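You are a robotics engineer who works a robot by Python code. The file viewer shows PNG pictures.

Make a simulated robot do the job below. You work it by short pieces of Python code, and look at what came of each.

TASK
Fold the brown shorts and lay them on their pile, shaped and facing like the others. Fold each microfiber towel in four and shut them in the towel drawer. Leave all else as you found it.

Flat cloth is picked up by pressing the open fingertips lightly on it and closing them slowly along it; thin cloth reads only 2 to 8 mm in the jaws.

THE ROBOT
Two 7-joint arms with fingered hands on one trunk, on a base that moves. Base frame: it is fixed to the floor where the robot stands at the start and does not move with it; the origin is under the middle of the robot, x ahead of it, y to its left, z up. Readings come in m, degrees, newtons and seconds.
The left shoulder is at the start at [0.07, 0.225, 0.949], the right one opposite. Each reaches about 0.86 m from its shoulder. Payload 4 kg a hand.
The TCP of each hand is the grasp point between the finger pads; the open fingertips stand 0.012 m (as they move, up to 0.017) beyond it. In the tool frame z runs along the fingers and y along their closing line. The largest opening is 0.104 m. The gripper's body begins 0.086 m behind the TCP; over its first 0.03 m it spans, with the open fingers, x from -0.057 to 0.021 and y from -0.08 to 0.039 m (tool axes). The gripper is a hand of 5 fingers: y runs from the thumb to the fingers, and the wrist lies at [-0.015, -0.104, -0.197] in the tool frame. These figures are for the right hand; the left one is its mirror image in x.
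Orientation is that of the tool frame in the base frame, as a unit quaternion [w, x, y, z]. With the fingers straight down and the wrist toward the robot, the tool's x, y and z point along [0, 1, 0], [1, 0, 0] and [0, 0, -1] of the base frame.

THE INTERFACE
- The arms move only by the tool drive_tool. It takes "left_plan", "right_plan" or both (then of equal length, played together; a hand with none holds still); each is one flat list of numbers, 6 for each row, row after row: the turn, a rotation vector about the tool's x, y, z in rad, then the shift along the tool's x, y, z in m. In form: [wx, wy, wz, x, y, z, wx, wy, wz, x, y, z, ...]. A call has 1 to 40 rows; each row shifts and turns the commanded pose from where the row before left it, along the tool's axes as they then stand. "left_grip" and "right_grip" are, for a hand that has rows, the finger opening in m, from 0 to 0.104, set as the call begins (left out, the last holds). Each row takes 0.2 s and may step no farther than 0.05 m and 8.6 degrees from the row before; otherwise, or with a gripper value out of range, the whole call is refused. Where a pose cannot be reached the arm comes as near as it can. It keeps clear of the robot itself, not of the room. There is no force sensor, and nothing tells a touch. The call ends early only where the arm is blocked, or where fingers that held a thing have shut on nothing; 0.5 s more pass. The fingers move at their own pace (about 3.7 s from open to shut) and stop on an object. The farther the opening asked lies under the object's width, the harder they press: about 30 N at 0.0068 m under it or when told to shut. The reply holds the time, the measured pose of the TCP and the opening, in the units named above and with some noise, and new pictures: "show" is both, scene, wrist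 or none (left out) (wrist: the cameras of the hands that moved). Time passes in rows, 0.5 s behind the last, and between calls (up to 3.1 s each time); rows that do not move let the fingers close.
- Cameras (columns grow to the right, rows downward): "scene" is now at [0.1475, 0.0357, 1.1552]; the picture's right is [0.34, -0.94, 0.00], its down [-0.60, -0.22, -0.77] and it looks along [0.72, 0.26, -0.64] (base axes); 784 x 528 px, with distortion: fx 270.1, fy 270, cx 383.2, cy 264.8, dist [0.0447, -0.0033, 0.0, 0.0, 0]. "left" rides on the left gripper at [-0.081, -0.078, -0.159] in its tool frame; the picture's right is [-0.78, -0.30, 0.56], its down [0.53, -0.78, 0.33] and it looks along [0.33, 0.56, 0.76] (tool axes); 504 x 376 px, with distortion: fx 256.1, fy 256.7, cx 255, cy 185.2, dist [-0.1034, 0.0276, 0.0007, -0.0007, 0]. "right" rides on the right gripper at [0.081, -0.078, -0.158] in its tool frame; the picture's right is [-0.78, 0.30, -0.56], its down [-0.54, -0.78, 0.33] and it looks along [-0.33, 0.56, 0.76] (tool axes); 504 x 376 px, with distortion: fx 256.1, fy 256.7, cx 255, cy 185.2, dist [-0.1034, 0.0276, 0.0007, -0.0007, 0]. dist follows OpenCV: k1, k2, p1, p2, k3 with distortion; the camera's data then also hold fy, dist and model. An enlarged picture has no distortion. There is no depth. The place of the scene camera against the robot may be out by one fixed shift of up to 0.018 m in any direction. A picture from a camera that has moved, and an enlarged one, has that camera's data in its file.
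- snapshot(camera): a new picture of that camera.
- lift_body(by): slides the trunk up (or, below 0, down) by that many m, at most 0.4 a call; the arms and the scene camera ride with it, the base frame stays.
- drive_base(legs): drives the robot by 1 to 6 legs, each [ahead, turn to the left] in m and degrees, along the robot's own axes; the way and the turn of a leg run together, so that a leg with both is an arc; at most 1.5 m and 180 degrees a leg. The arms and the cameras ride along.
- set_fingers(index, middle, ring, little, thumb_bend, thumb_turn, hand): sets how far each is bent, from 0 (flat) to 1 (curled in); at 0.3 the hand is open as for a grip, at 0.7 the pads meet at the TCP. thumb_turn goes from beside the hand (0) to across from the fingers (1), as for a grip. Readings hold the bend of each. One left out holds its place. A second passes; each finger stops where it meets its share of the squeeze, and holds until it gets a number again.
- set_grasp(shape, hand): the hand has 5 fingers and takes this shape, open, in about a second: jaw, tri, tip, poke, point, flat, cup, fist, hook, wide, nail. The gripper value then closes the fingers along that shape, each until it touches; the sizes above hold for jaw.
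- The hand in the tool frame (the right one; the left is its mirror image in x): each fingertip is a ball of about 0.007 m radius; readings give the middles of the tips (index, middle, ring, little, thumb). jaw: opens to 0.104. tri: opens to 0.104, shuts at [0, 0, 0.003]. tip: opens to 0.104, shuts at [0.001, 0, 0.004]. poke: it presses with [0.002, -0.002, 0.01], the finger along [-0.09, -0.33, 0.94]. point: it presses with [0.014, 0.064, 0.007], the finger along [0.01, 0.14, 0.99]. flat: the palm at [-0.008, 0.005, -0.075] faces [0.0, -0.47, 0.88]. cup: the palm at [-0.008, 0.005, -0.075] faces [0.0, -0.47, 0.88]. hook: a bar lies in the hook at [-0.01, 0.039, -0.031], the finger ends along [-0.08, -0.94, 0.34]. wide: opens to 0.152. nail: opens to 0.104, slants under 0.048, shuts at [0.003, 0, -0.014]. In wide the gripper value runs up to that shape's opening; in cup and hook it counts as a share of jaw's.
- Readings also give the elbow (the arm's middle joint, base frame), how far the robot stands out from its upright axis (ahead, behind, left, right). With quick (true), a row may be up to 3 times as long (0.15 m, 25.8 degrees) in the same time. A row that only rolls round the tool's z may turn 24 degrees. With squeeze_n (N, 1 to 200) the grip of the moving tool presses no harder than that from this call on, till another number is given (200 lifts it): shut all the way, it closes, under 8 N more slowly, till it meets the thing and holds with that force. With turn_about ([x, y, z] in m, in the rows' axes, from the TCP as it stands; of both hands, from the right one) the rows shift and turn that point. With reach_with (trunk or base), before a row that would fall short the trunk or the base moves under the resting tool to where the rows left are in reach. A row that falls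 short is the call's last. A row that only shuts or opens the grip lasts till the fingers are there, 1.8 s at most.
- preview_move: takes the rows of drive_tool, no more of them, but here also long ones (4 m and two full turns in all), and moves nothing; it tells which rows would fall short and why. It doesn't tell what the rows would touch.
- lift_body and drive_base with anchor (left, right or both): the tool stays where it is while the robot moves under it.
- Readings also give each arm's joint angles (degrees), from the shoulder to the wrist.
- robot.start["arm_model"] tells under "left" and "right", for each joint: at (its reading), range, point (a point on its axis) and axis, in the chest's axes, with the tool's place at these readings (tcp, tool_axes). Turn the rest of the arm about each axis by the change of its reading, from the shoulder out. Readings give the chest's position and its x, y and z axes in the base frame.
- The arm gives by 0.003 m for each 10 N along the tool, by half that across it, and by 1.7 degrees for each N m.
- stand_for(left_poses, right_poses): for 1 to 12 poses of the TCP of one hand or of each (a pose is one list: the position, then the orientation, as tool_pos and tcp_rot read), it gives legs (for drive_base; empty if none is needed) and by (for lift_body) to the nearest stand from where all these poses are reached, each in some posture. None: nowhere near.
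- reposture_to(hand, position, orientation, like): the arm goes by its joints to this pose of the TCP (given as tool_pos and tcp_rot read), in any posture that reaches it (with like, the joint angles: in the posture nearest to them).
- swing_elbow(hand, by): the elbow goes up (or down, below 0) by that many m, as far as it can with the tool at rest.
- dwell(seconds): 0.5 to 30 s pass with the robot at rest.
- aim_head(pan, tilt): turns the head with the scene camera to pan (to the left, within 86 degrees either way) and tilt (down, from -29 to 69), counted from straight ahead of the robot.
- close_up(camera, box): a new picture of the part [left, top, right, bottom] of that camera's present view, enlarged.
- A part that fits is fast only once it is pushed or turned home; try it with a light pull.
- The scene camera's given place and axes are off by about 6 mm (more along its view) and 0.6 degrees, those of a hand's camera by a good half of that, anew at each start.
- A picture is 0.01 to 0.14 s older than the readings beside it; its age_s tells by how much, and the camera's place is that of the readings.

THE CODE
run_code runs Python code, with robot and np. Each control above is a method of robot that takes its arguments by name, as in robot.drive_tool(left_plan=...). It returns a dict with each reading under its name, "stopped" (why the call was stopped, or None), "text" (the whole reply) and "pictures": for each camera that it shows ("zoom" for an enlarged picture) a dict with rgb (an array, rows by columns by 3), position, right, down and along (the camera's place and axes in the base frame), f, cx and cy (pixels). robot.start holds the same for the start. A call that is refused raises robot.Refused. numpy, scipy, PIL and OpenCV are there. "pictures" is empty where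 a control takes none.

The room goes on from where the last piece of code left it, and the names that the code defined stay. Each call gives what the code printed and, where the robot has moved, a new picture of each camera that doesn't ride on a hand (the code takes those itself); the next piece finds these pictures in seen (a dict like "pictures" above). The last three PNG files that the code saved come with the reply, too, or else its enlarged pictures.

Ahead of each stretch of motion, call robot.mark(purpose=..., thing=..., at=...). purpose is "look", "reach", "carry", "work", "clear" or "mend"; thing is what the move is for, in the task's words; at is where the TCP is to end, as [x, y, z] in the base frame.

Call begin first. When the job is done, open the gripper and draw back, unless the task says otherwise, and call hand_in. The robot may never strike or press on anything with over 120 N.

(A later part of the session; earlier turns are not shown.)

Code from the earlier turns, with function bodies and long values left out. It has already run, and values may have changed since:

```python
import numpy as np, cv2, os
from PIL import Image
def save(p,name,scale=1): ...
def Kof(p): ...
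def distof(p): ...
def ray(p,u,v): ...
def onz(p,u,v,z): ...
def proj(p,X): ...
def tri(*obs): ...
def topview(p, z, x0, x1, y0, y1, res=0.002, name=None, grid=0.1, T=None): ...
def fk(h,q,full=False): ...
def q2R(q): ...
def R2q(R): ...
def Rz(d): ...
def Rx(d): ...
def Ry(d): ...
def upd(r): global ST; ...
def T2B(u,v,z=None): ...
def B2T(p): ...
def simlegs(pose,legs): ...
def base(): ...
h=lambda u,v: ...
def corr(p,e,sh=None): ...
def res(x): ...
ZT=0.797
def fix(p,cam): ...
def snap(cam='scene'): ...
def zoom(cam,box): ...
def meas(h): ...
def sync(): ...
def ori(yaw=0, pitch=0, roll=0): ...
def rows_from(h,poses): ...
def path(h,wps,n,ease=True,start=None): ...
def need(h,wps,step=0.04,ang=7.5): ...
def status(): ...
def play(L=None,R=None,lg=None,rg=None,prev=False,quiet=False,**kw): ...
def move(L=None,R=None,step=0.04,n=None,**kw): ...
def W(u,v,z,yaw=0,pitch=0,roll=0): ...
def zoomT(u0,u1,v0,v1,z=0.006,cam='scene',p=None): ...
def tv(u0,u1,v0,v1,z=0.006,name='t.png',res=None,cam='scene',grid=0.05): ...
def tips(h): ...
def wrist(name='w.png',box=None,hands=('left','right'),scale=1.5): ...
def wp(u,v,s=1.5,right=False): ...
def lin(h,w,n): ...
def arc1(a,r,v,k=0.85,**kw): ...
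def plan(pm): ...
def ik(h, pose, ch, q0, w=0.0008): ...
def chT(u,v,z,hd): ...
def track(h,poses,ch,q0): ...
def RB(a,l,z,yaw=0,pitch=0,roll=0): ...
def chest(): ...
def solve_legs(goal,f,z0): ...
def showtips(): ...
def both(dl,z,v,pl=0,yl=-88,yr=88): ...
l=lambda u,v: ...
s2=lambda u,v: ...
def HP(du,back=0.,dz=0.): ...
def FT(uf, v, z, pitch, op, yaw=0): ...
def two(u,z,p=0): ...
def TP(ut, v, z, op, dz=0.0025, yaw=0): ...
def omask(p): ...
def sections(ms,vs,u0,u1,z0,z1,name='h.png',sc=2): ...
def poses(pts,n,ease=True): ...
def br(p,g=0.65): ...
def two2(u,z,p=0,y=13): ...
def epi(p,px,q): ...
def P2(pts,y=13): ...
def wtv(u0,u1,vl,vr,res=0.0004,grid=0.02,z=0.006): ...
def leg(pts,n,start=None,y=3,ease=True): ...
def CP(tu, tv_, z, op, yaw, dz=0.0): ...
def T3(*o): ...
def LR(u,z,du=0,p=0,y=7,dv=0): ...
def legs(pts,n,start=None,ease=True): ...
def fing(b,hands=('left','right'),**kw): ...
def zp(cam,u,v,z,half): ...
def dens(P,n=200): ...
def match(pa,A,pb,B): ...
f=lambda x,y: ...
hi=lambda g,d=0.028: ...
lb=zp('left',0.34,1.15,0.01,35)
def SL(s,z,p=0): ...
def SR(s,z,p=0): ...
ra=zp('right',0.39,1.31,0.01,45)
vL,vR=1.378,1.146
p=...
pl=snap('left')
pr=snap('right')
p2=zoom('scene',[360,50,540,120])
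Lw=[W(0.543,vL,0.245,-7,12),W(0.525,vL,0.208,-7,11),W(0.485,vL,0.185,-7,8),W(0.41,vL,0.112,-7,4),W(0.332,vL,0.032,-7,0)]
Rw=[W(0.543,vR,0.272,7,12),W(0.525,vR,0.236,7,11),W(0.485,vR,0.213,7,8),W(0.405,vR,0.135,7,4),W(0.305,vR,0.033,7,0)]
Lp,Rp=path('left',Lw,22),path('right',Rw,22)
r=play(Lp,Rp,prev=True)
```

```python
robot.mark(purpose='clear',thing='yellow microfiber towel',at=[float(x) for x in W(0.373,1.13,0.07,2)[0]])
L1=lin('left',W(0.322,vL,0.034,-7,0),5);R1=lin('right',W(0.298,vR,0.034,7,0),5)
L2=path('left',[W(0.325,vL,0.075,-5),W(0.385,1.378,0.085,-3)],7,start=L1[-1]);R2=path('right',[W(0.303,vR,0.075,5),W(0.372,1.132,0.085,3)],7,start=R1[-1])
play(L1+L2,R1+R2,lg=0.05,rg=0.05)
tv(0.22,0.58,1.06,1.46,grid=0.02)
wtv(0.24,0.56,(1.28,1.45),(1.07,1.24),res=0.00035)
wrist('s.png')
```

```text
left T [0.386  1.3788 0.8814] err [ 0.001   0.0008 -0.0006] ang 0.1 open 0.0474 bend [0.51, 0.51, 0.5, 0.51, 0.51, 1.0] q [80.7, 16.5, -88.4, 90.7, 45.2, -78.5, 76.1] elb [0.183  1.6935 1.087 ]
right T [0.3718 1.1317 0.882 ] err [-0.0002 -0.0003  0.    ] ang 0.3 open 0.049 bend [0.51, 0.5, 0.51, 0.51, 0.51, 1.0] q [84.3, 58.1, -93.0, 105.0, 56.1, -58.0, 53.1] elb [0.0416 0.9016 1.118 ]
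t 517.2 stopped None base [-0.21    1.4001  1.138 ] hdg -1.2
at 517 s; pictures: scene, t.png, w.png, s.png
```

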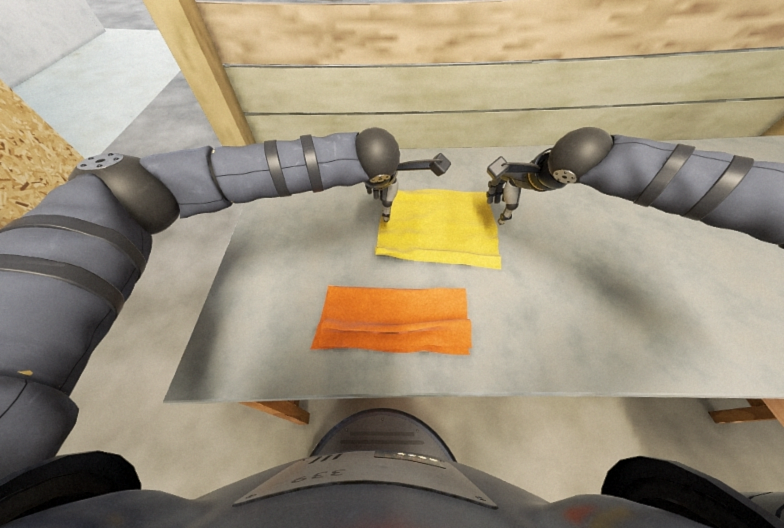

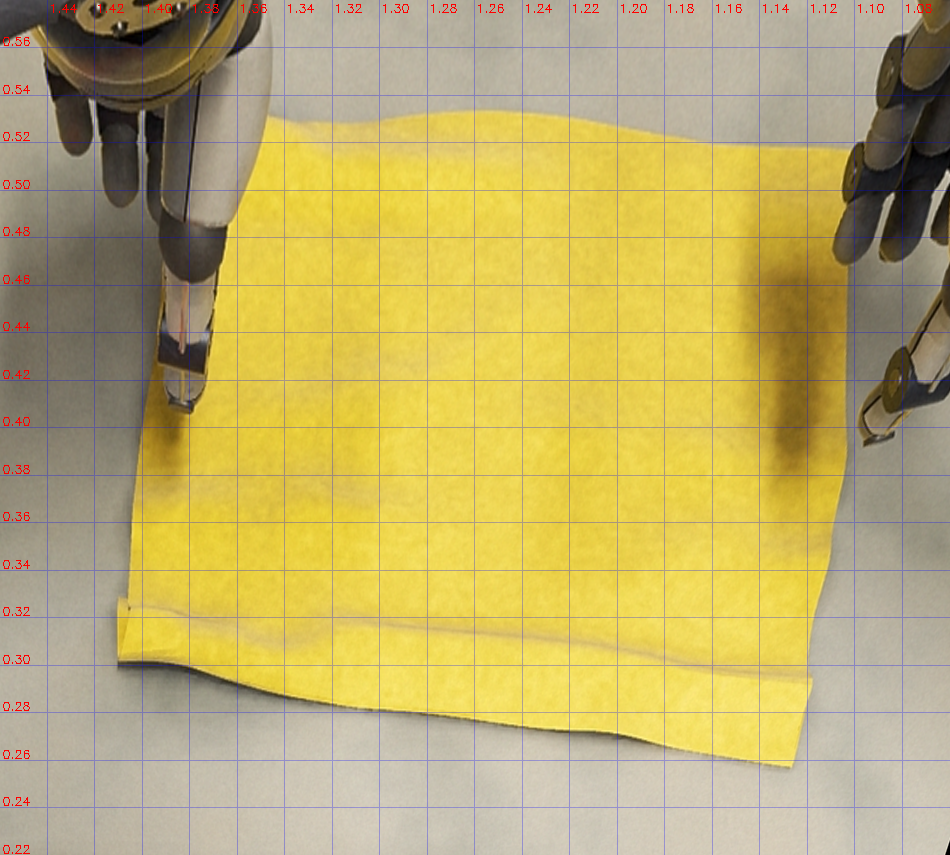

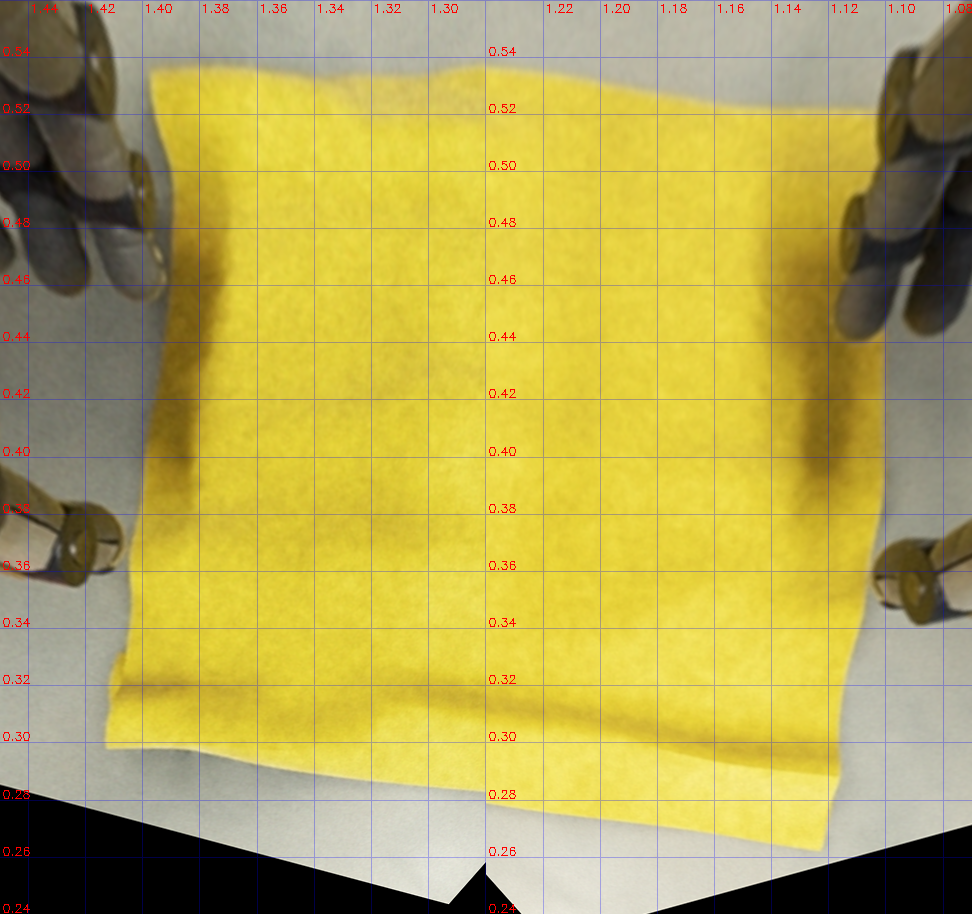

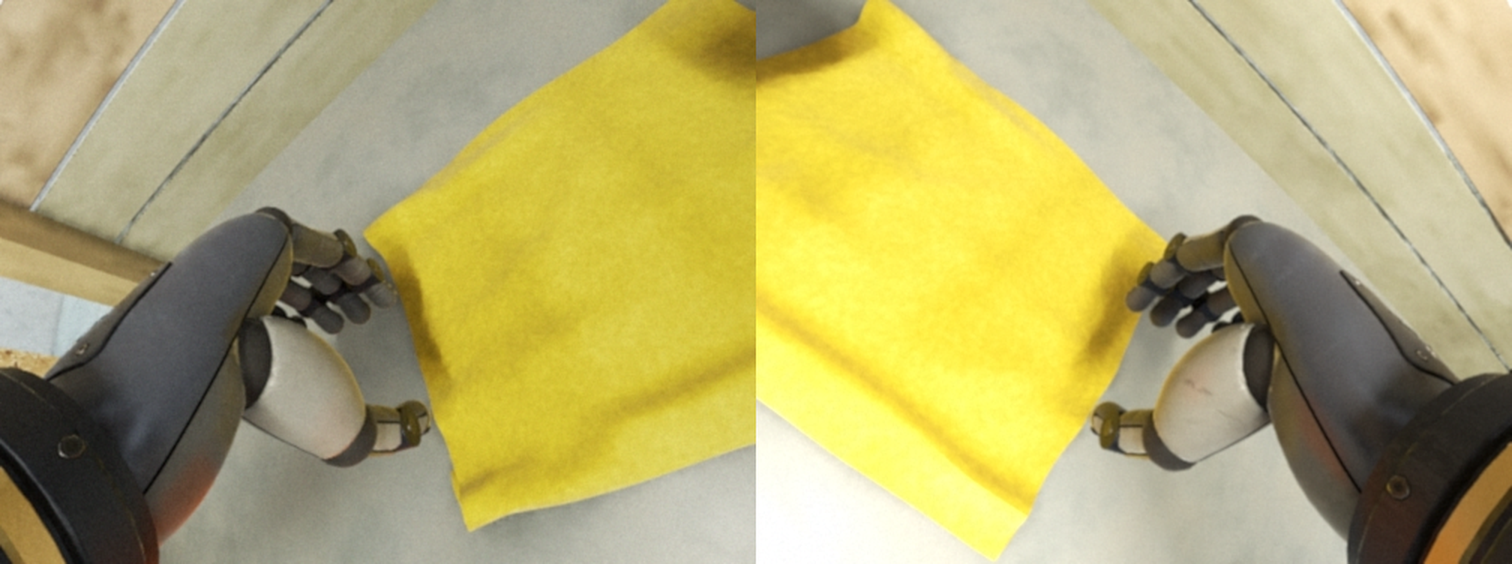

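```python
gL=TP(0.3535,1.376,0.0028,0.05,0.0012,-5);gR=TP(0.3395,1.131,0.0032,0.05,0.0004,-1)
print(B2T(gL[0])-[0,0,ZT],B2T(gR[0])-[0,0,ZT])
r=move(L=[hi(gL),gL],R=[hi(gR),gR],n=6,prev=True)
if 'every row is in reach' in r['text']:
    robot.mark(purpose='reach',thing='yellow microfiber towel',at=[float(x) for x in gR[0]])
    move(L=[hi(gL),gL],R=[hi(gR),gR],n=6);showtips()
    wtv(0.24,0.56,(1.28,1.45),(1.07,1.24),res=0.00035)
```

```text
[0.3858 1.3732 0.0134] [0.372  1.1304 0.0134]
every row is in reach
left fingertips at the last pose, as now bent (base frame): [[0.877, 1.364, 0.806], [0.877, 1.382, 0.807], [0.877, 1.398, 0.811], [0.878, 1.413, 0.824], [0.813, 1.367, 0.806]]
right fingertips at the last pose, as now bent (base frame): [[0.896, 1.136, 0.806], [0.899, 1.119, 0.806], [0.902, 1.102, 0.81], [0.905, 1.088, 0.822], [0.833, 1.122, 0.807]]
left T [0.3858 1.3728 0.8131] err [-0.     -0.0004  0.0027] ang 0.5 open 0.048 bend [0.51, 0.51, 0.5, 0.51, 0.51, 1.0] q [74.6, 15.5, -92.6, 87.1, 38.0, -71.0, 77.9] elb [0.176  1.6874 1.052 ]
right T [0.3714 1.13   0.8126] err [-0.0006 -0.0005  0.0022] ang 0.2 open 0.049 bend [0.51, 0.51, 0.51, 0.51, 0.5, 1.0] q [75.9, 55.6, -94.6, 102.0, 44.6, -54.0, 63.3] elb [0.0478 0.9098 1.088 ]
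t 518.8 stopped None base [-0.2111  1.4002  1.1389] hdg -1.2
left [[0.4163 1.3629 0.0041]
 [0.4186 1.3809 0.0056]
 [0.4216 1.397  0.0097]
 [0.3522 1.377  0.0058]] [[-0.0072, 0.0311, 0.0057], [0.0109, 0.0319, 0.0041], [0.0271, 0.0336, -0.0001], [0.0423, 0.0348, -0.0132], [0.0013, -0.0339, 0.0026]]
right [[0.4031 1.1355 0.0049]
 [0.4036 1.1181 0.0044]
 [0.4043 1.1014 0.0088]
 [0.3378 1.131  0.0062]] [[0.006, 0.0315, 0.004], [-0.0113, 0.0323, 0.0045], [-0.028, 0.0334, 0.0], [-0.0429, 0.0339, -0.012], [0.0004, -0.0337, 0.0021]]
at 519 s; pictures: scene, w.png
```

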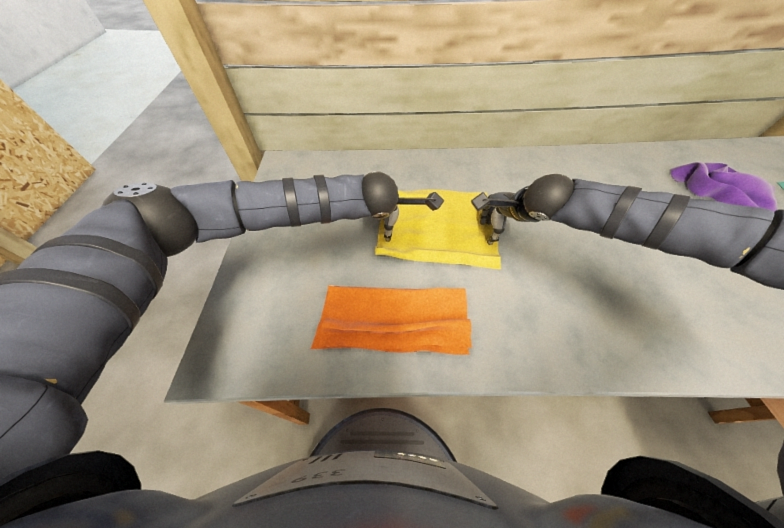

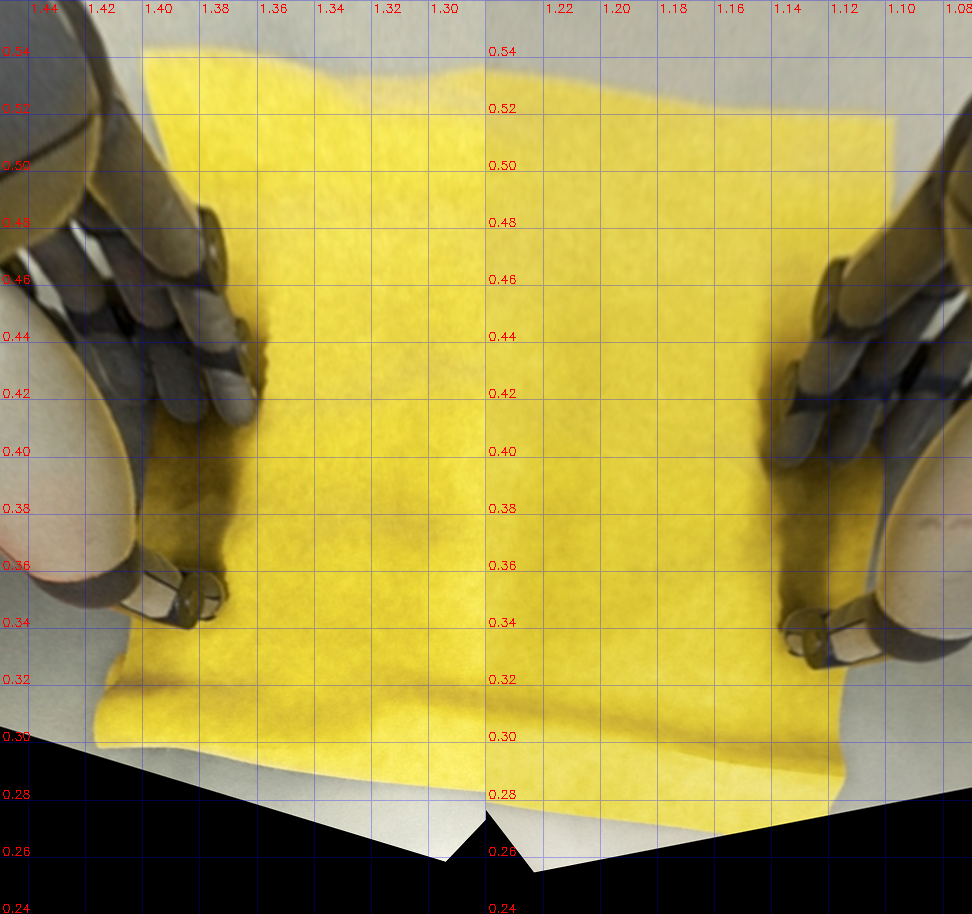

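```python
sa=zoom('scene',[368,232,408,262]);sb=zoom('scene',[475,243,515,273])
Image.fromarray(np.hstack([sa['rgb'],sb['rgb']])).save('s.png')
ra=zp('right',0.31,1.40,0.01,30);lb=zp('left',0.29,1.12,0.01,30)
Image.fromarray(np.hstack([ra['rgb'],lb['rgb']])).resize((1512,564),Image.LANCZOS).save('t.png')
```

```text
Traceback (most recent call last):
  File "code209", line 3, in <module>
    ra=zp('right',0.31,1.40,0.01,30);lb=zp('left',0.29,1.12,0.01,30)
  File "code193", line 3, in zp
    return zoom(cam,[max(0,x-half*1.34),max(0,y-half),min(503,x+half*1.34),min(375,y+half)])
  File "code14", line 9, in zoom
    def zoom(cam,box): return fix(robot.close_up(camera=cam,box=[int(b) for b in box])['pictures']['zoom'],cam)
                                  ~~~~~~~~~~~~~~^^^^^^^^^^^^^^^^^^^^^^^^^^^^^^^^^^^^^^
Refused: -2957 is not a number from 0 to 504
at 519 s; pictures: s.png
```

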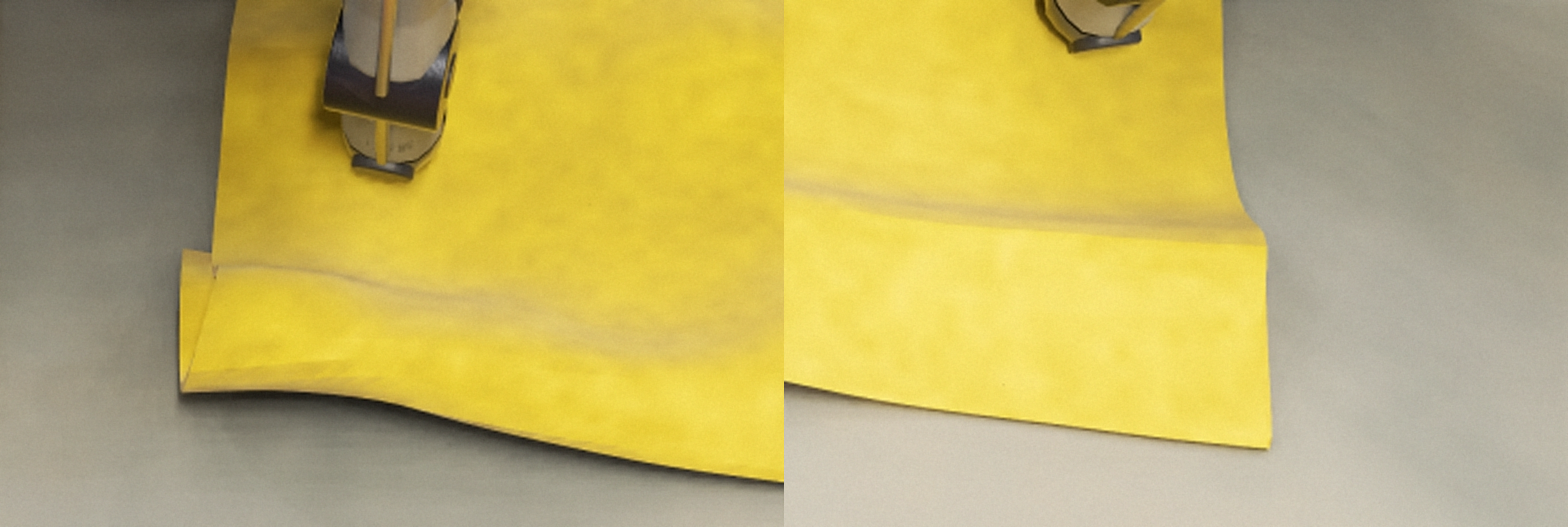

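```python
gL0,gR0=gL,gR
gL=TP(0.3645,1.375,0.0026,0.05,0.0016,-5);gR=TP(0.3425,1.131,0.0029,0.05,0.0008,-1)
Lp=[hi(gL0,0.009),hi(gL,0.010),hi(gL,0.004),gL];Rp=[hi(gR0,0.009),hi(gR,0.010),hi(gR,0.004),gR]
play(Lp,Rp,quiet=True);showtips()
play([gL]*10,[gR]*10,lg=0.003,rg=0.003);showtips()
wtv(0.24,0.56,(1.28,1.45),(1.07,1.24),res=0.00035)
wrist('s.png',box=[190,150,370,290])
tv(0.22,0.58,1.06,1.46,grid=0.02)
```

```text
left [[0.4276 1.3625 0.004 ]
 [0.4313 1.3798 0.0057]
 [0.4329 1.3965 0.0096]
 [0.3645 1.3756 0.0051]] [[-0.0072, 0.0311, 0.0057], [0.0103, 0.0333, 0.0039], [0.0271, 0.0336, -0.0001], [0.0423, 0.0348, -0.0132], [0.0004, -0.0329, 0.0032]]
right [[0.406  1.1359 0.005 ]
 [0.4065 1.1186 0.0045]
 [0.4072 1.1019 0.0089]
 [0.3419 1.1306 0.0054]] [[0.006, 0.0315, 0.004], [-0.0113, 0.0323, 0.0045], [-0.028, 0.0334, 0.0], [-0.0429, 0.0339, -0.012], [-0.0004, -0.0325, 0.0028]]
left T [0.3975 1.3723 0.8138] err [0.0007 0.0002 0.0034] ang 0.2 open 0.0 bend [0.7, 0.7, 0.72, 0.72, 0.69, 1.0] q [74.5, 14.6, -92.1, 84.6, 37.9, -70.1, 76.3] elb [0.1774 1.6832 1.052 ]
right T [0.3748 1.1309 0.8133] err [-0.0002  0.0005  0.003 ] ang 0.4 open 0.0 bend [0.69, 0.7, 0.72, 0.72, 0.69, 1.0] q [75.6, 55.4, -94.1, 101.7, 44.2, -53.8, 63.3] elb [0.0489 0.9106 1.087 ]
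t 524.1 stopped None base [-0.2111  1.4003  1.1387] hdg -1.2
left [[0.4016 1.3657 0.006 ]
 [0.4052 1.382  0.005 ]
 [0.3992 1.3996 0.0088]
 [0.3845 1.3731 0.0059]] [[-0.0063, 0.0046, 0.0039], [0.0103, 0.0068, 0.005], [0.0273, -0.0006, 0.001], [0.0436, 0.0019, -0.0114], [-0.0004, -0.0131, 0.0035]]
right [[0.3812 1.1372 0.0047]
 [0.3808 1.12   0.0059]
 [0.3741 1.103  0.008 ]
 [0.3646 1.1311 0.006 ]] [[0.0064, 0.0062, 0.0047], [-0.0108, 0.0061, 0.0034], [-0.0279, -0.0002, 0.0011], [-0.0416, 0.0011, -0.0123], [0.0, -0.0102, 0.0031]]
at 524 s; pictures: scene, w.png, s.png, t.png
```

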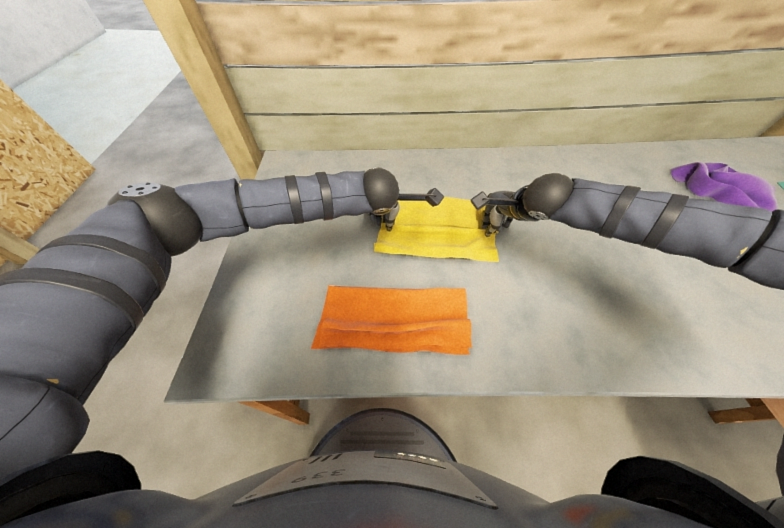

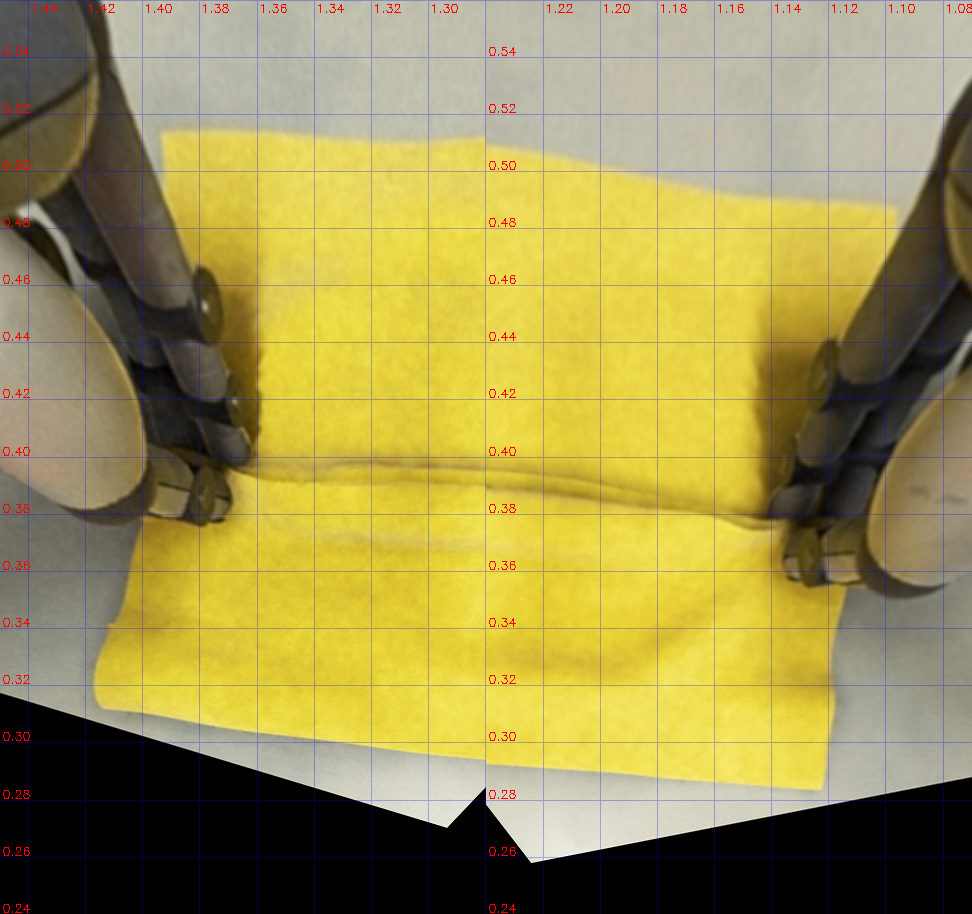

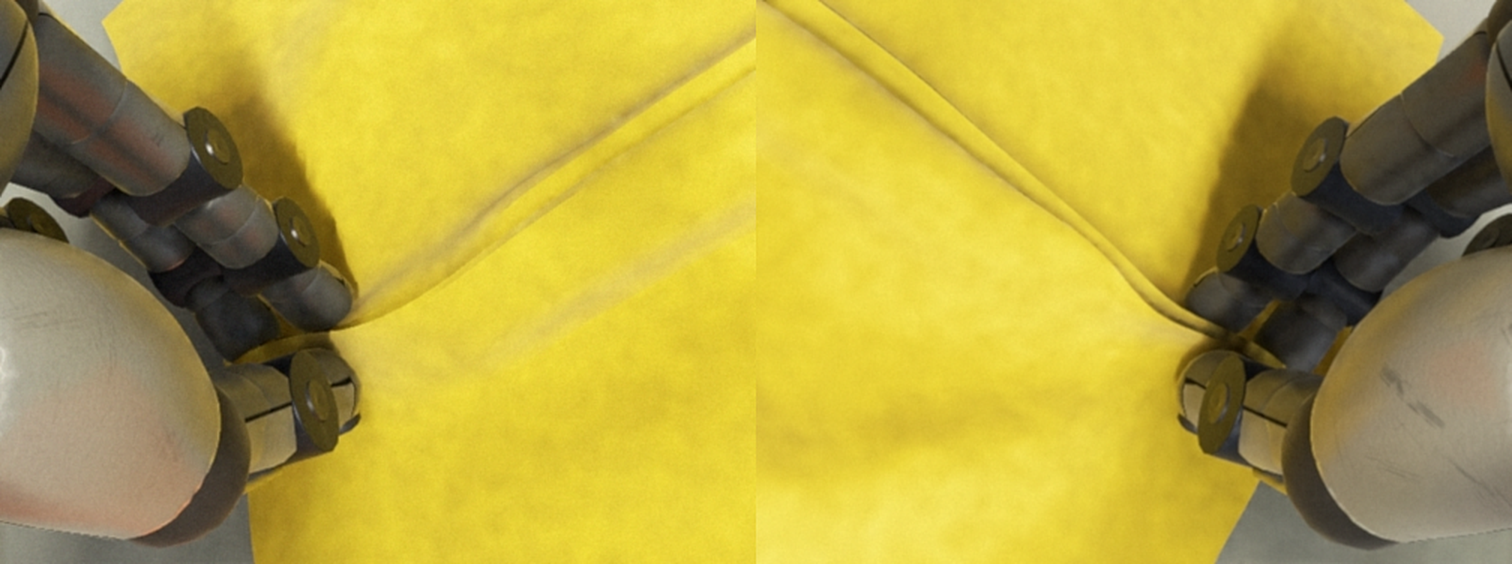

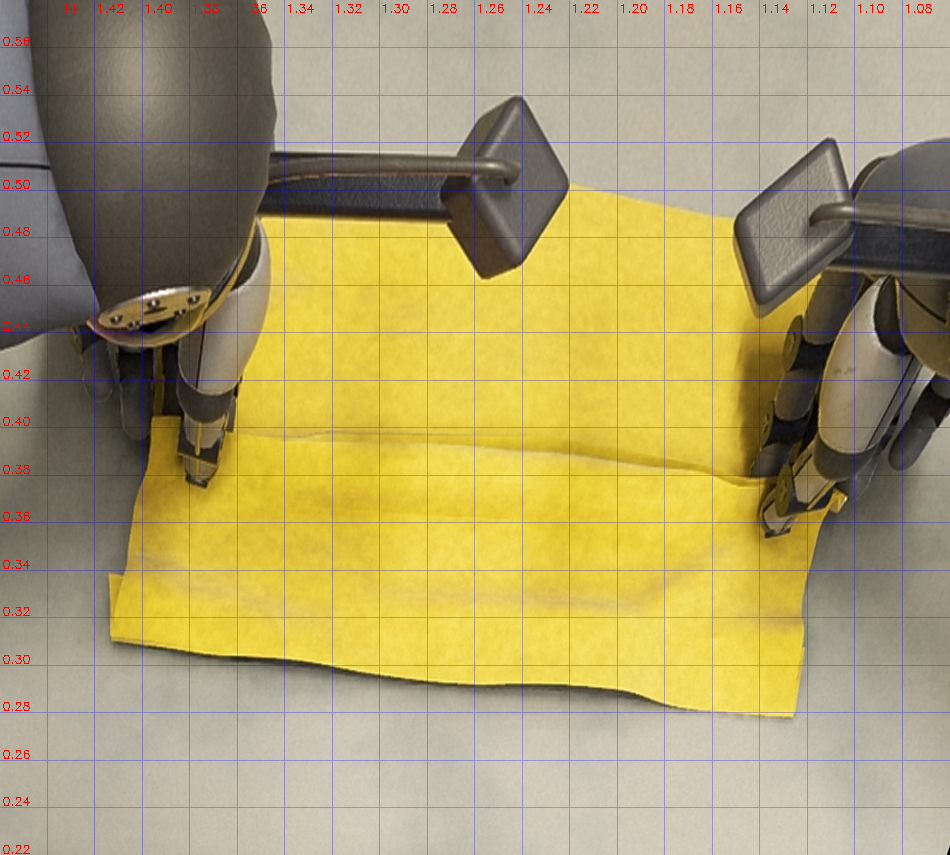

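```python
Lw=[W(0.397,1.372,0.05,-5),W(0.385,1.372,0.125,-3),W(0.37,1.372,0.18,-2)];Rw=[W(0.375,1.131,0.05,-1),W(0.374,1.132,0.125,1),W(0.37,1.133,0.18,2)]
r=move(L=Lw,R=Rw,n=12,prev=True)
if 'every row is in reach' in r['text']:
    robot.mark(purpose='work',thing='yellow microfiber towel',at=[float(x) for x in Rw[-1][0]])
    move(L=Lw,R=Rw,n=12);showtips()
    wrist('w.png')
    p=zoom('scene',[350,130,540,260]);Image.fromarray(p['rgb']).save('s.png')
```

```text
every row is in reach
left fingertips at the last pose, as now bent (base frame): [[0.836, 1.36, 0.973], [0.837, 1.378, 0.973], [0.828, 1.393, 0.976], [0.828, 1.409, 0.989], [0.819, 1.365, 0.973]]
right fingertips at the last pose, as now bent (base frame): [[0.869, 1.135, 0.972], [0.872, 1.119, 0.973], [0.869, 1.101, 0.976], [0.872, 1.087, 0.989], [0.854, 1.127, 0.974]]
left T [0.3705 1.3725 0.9766] err [ 0.0005  0.0005 -0.0004] ang 0.4 open 0.0 bend [0.7, 0.7, 0.72, 0.72, 0.69, 1.0] q [89.2, 15.7, -82.7, 93.6, 54.1, -87.8, 75.2] elb [0.1874 1.6889 1.136 ]
right T [0.3696 1.1327 0.9768] err [-0.0004 -0.0003 -0.0002] ang 0.2 open 0.0 bend [0.69, 0.7, 0.72, 0.72, 0.69, 1.0] q [93.1, 58.4, -87.6, 106.4, 65.9, -68.6, 49.3] elb [0.0414 0.9006 1.149 ]
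t 527.0 stopped None base [-0.2101  1.4001  1.1382] hdg -1.2
left [[0.3749 1.366  0.1687]
 [0.377  1.3837 0.1689]
 [0.3708 1.3998 0.1715]
 [0.3574 1.3725 0.1692]] [[-0.0063, 0.0046, 0.0039], [0.0114, 0.0061, 0.0036], [0.0273, -0.0006, 0.001], [0.0436, 0.0019, -0.0114], [-0.0004, -0.0131, 0.0035]]
right [[0.3755 1.1393 0.1681]
 [0.375  1.1217 0.169 ]
 [0.3705 1.1048 0.1716]
 [0.3582 1.1317 0.1698]] [[0.0064, 0.0062, 0.0047], [-0.0112, 0.005, 0.0038], [-0.0279, -0.0002, 0.0011], [-0.0416, 0.0011, -0.0123], [-0.0005, -0.0114, 0.003]]
at 529 s; pictures: scene, w.png, s.png
```

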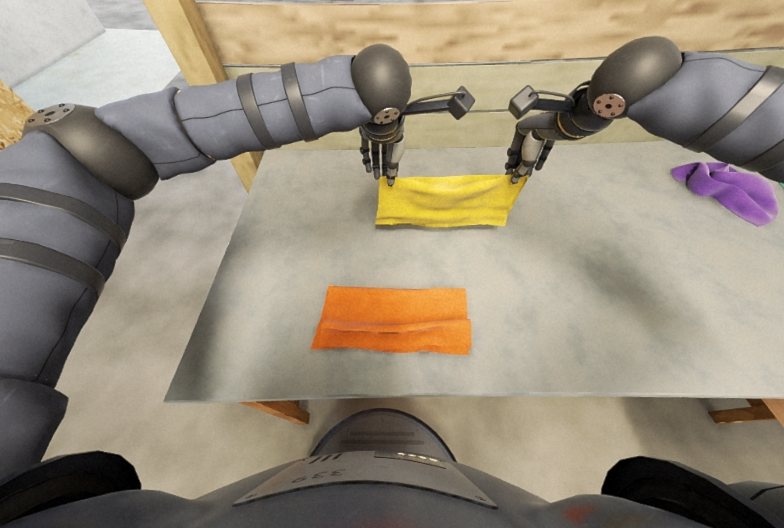

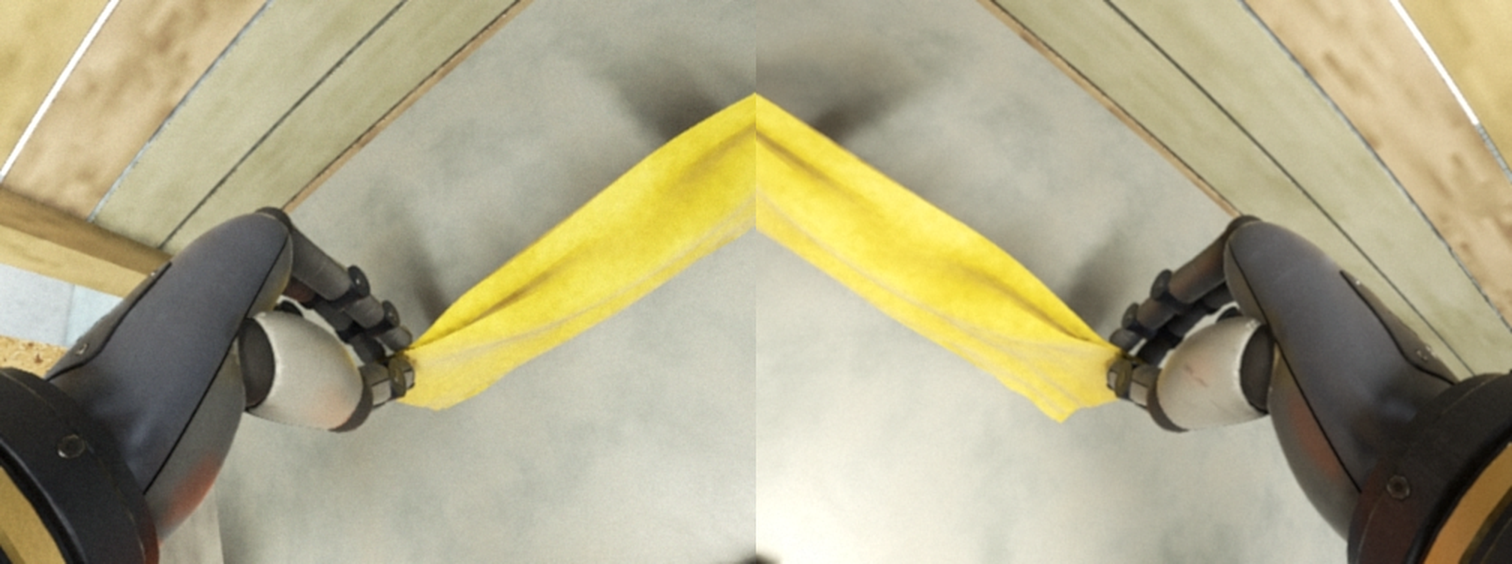

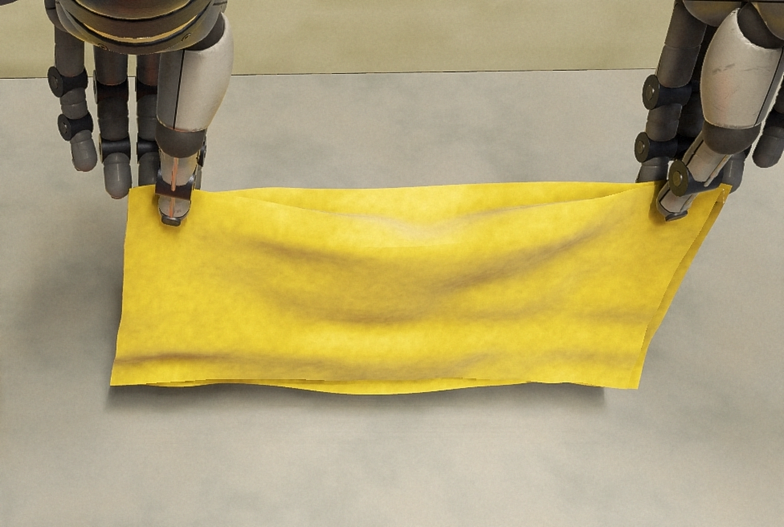

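```python
sa=zoom('scene',[368,200,418,235]);sb=zoom('scene',[470,200,520,235])
Image.fromarray(np.hstack([sa['rgb'],sb['rgb']])).save('s.png')
la=zp('left',0.36,1.39,0.05,35);rb=zp('right',0.36,1.12,0.05,35)
Image.fromarray(np.hstack([la['rgb'],rb['rgb']])).resize((1512,564),Image.LANCZOS).save('w.png')
ra=zp('right',0.36,1.39,0.06,35);lb=zp('left',0.36,1.12,0.06,35)
Image.fromarray(np.hstack([ra['rgb'],lb['rgb']])).resize((1512,564),Image.LANCZOS).save('t.png')
```

```text
Traceback (most recent call last):
  File "code212", line 5, in <module>
    ra=zp('right',0.36,1.39,0.06,35);lb=zp('left',0.36,1.12,0.06,35)
  File "code193", line 3, in zp
    return zoom(cam,[max(0,x-half*1.34),max(0,y-half),min(503,x+half*1.34),min(375,y+half)])
  File "code14", line 9, in zoom
    def zoom(cam,box): return fix(robot.close_up(camera=cam,box=[int(b) for b in box])['pictures']['zoom'],cam)
                                  ~~~~~~~~~~~~~~^^^^^^^^^^^^^^^^^^^^^^^^^^^^^^^^^^^^^^
Refused: -14 is not a number from 0 to 504
at 529 s; pictures: s.png, w.png
```

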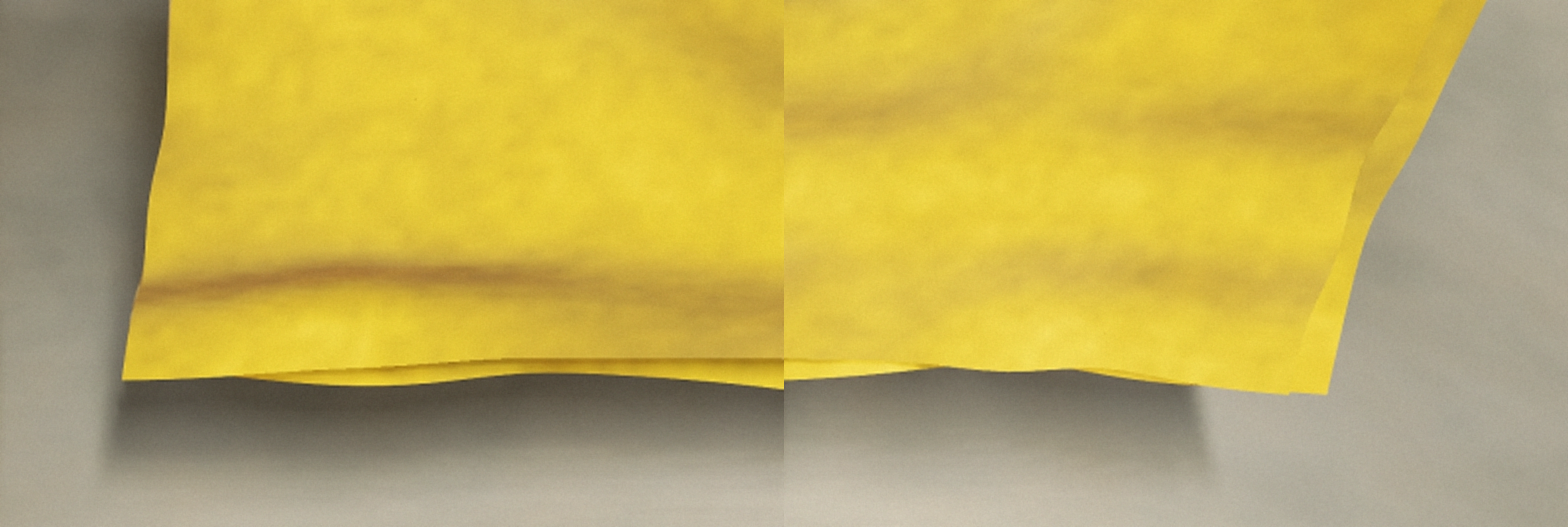

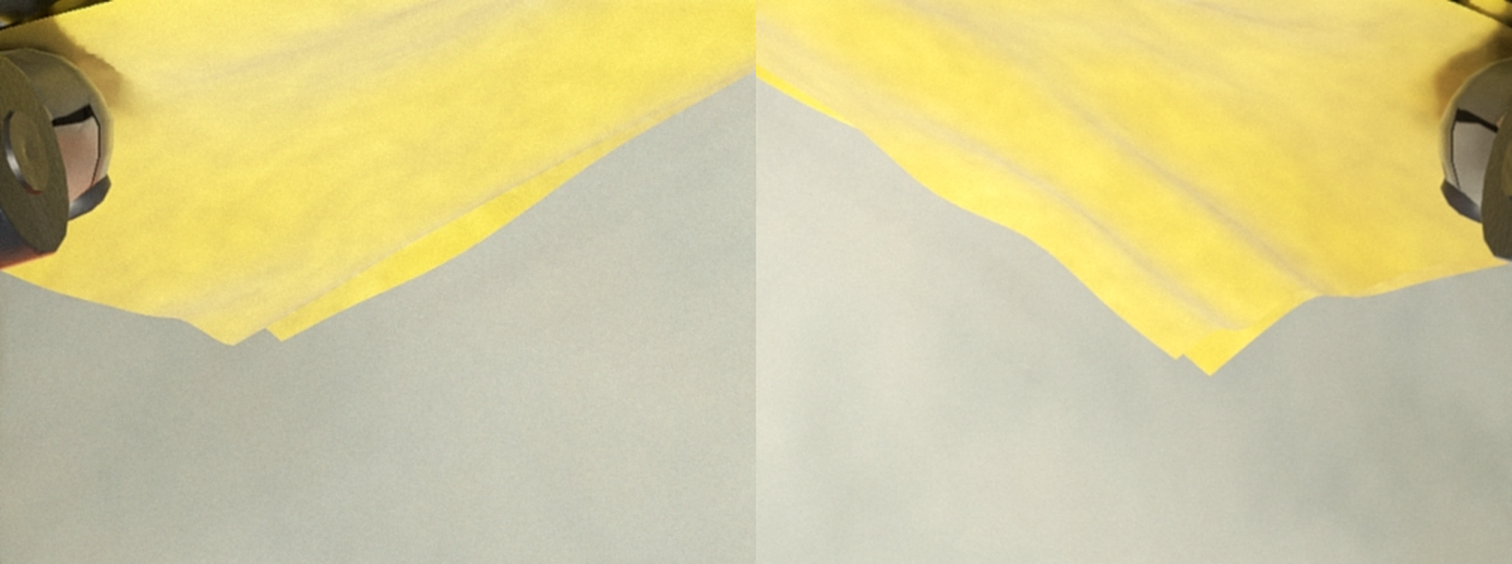

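```python
print(T3((sa,122,380),(la,280/1.5,341/1.5)))
print(T3((sb,1289-784,395),(rb,*f(1177,358))),T3((sb,1328-784,395),(rb,*f(1210,376))))
```

```text
(array([0.3596, 1.4096, 0.0445]), array([0.0002, 0.0002]))
(array([0.3547, 1.1089, 0.0408]), array([0.0012, 0.0012])) (array([0.3547, 1.1029, 0.0409]), array([0.0011, 0.0011]))
at 529 s; pictures: none, as the robot has not moved
```

```python
vL,vR=1.372,1.132
La,Ra=leg([(0.325,0.168,0),(0.305,0.146,0)],6,y=2)
Lb,Rb=leg([(0.312,0.132,0),(0.338,0.119,-2),(0.38,0.078,-7),(0.424,0.034,-12)],14,start=(La[-1],Ra[-1]),y=2)
r=play(La+Lb,Ra+Rb,prev=True)
if 'every row is in reach' in r['text']:
    robot.mark(purpose='work',thing='yellow microfiber towel',at=[float(x) for x in Rb[-1][0]])
    play(La+Lb,Ra+Rb)
    wrist('w.png');tv(0.24,0.52,1.06,1.46,grid=0.02)
```

```text
every row is in reach
left fingertips at the last pose, as now bent (base frame): [[0.889, 1.368, 0.826], [0.888, 1.385, 0.826], [0.881, 1.4, 0.83], [0.884, 1.416, 0.842], [0.872, 1.372, 0.829]]
right fingertips at the last pose, as now bent (base frame): [[0.921, 1.142, 0.825], [0.923, 1.125, 0.826], [0.922, 1.108, 0.83], [0.928, 1.095, 0.842], [0.906, 1.133, 0.83]]
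left T [0.4243 1.3723 0.831 ] err [ 0.0003  0.0003 -0.    ] ang 0.4 open 0.0 bend [0.7, 0.7, 0.72, 0.72, 0.69, 1.0] q [77.8, 8.0, -87.0, 65.9, 56.6, -72.7, 60.9] elb [0.186  1.6446 1.07  ]
right T [0.4237 1.1316 0.8306] err [-0.0003 -0.0004 -0.0004] ang 0.4 open 0.0 bend [0.69, 0.7, 0.72, 0.72, 0.69, 1.0] q [81.4, 43.8, -93.0, 79.3, 69.8, -59.7, 38.5] elb [0.102  0.9565 1.1   ]
t 533.5 stopped None base [-0.2102  1.4     1.1387] hdg -1.2
at 533 s; pictures: scene, w.png, t.png
```

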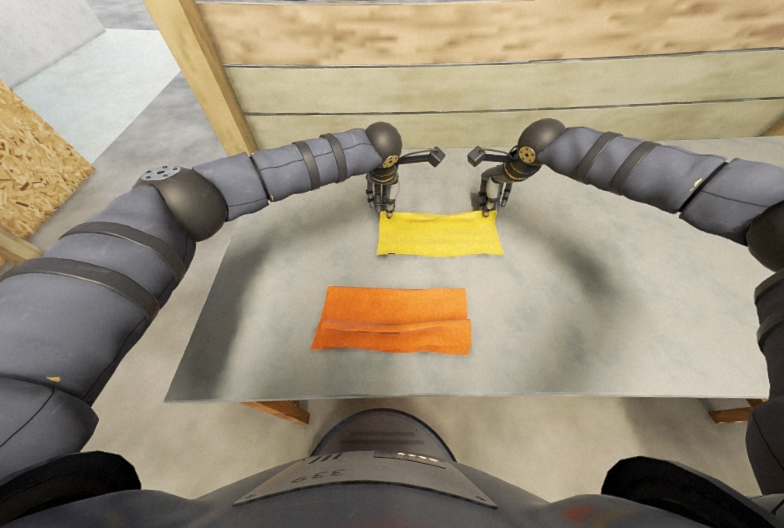

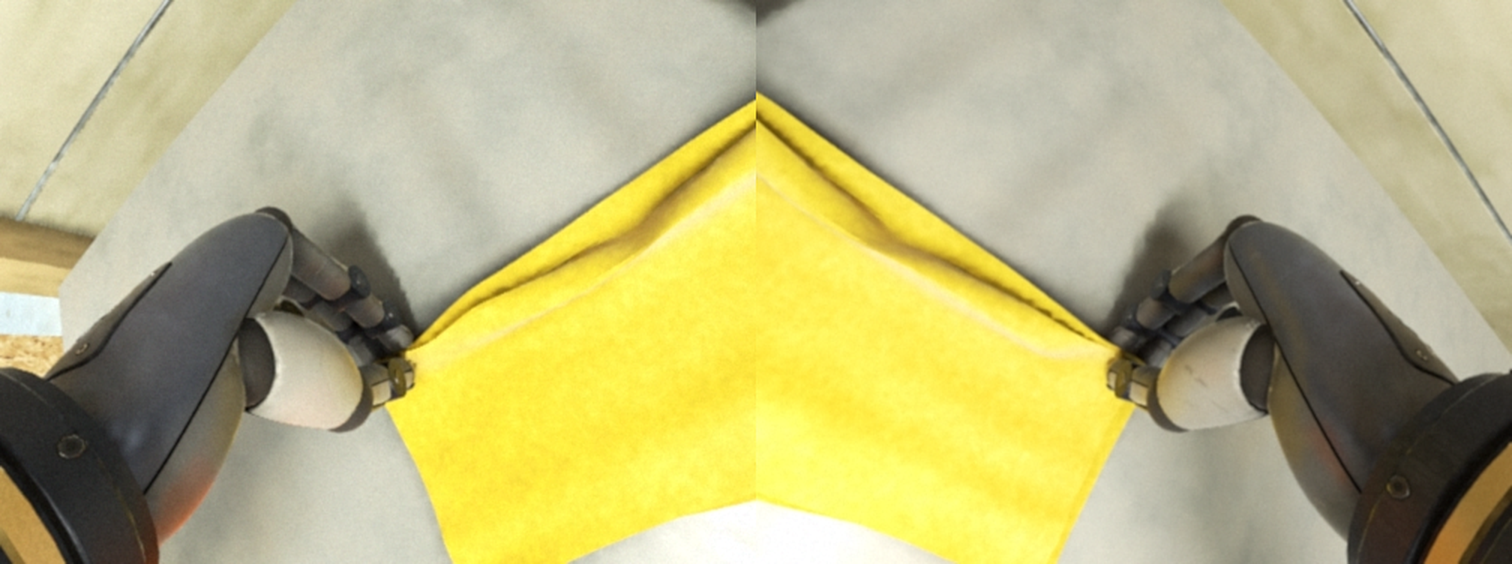

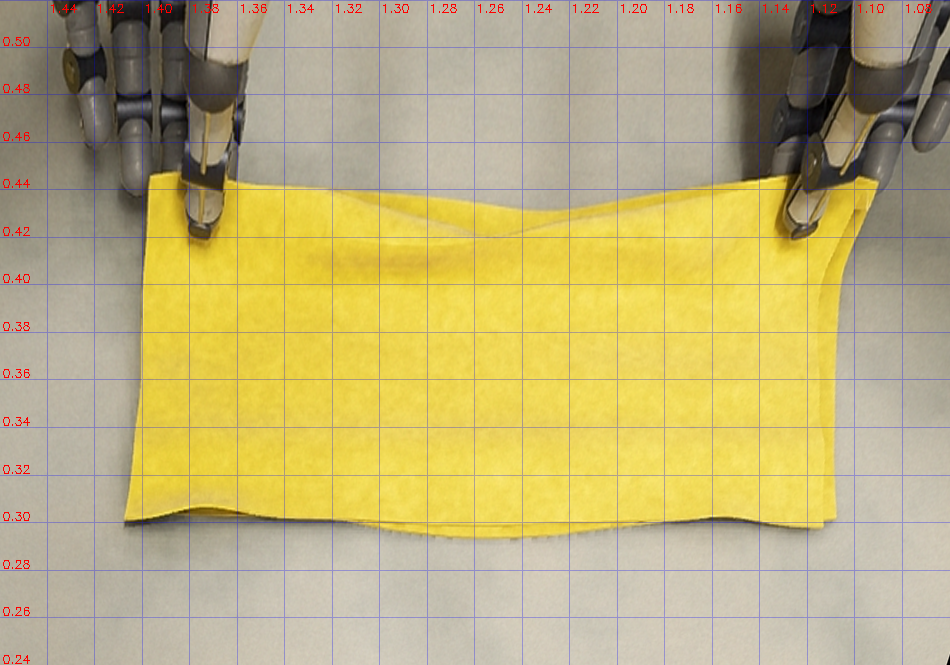

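```python
L1=lin('left',W(0.438,vL,0.036,-2,-12),5);R1=lin('right',W(0.438,vR,0.036,2,-12),5)
L2=path('left',[W(0.436,vL+0.003,0.075,-5,-8),W(0.36,1.42,0.13,-35,0)],8,start=L1[-1]);R2=path('right',[W(0.436,vR-0.003,0.075,5,-8),W(0.40,1.14,0.13,35,0)],8,start=R1[-1])
r=play(L1+L2,R1+R2,prev=True)
if 'every row is in reach' in r['text']:
    robot.mark(purpose='clear',thing='yellow microfiber towel',at=[float(x) for x in R2[-1][0]])
    play(L1+L2,R1+R2,lg=0.05,rg=0.05)
    wrist('w.png');tv(0.04,0.50,1.06,1.58,grid=0.02)
```

```text
every row is in reach
left fingertips at the last pose, as now bent (base frame): [[0.816, 1.404, 0.923], [0.825, 1.419, 0.923], [0.826, 1.436, 0.926], [0.835, 1.449, 0.939], [0.804, 1.417, 0.923]]
right fingertips at the last pose, as now bent (base frame): [[0.893, 1.148, 0.922], [0.904, 1.135, 0.923], [0.912, 1.119, 0.926], [0.922, 1.11, 0.939], [0.885, 1.132, 0.924]]
left T [0.3606 1.4199 0.9267] err [ 0.0006 -0.0001 -0.0003] ang 0.3 open 0.0496 bend [0.51, 0.5, 0.51, 0.51, 0.5, 1.0] q [83.0, 31.7, -83.5, 100.7, 62.2, -63.7, 39.2] elb [0.1554 1.7753 1.105 ]
right T [0.4004 1.1395 0.9266] err [ 0.0004 -0.0005 -0.0004] ang 0.2 open 0.049 bend [0.51, 0.51, 0.51, 0.51, 0.5, 1.0] q [85.0, 55.5, -85.3, 90.8, 87.5, -53.4, -0.8] elb [0.0549 0.9098 1.122 ]
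t 536.7 stopped None base [-0.2097  1.3998  1.138 ] hdg -1.2
at 537 s; pictures: scene, w.png, t.png
```

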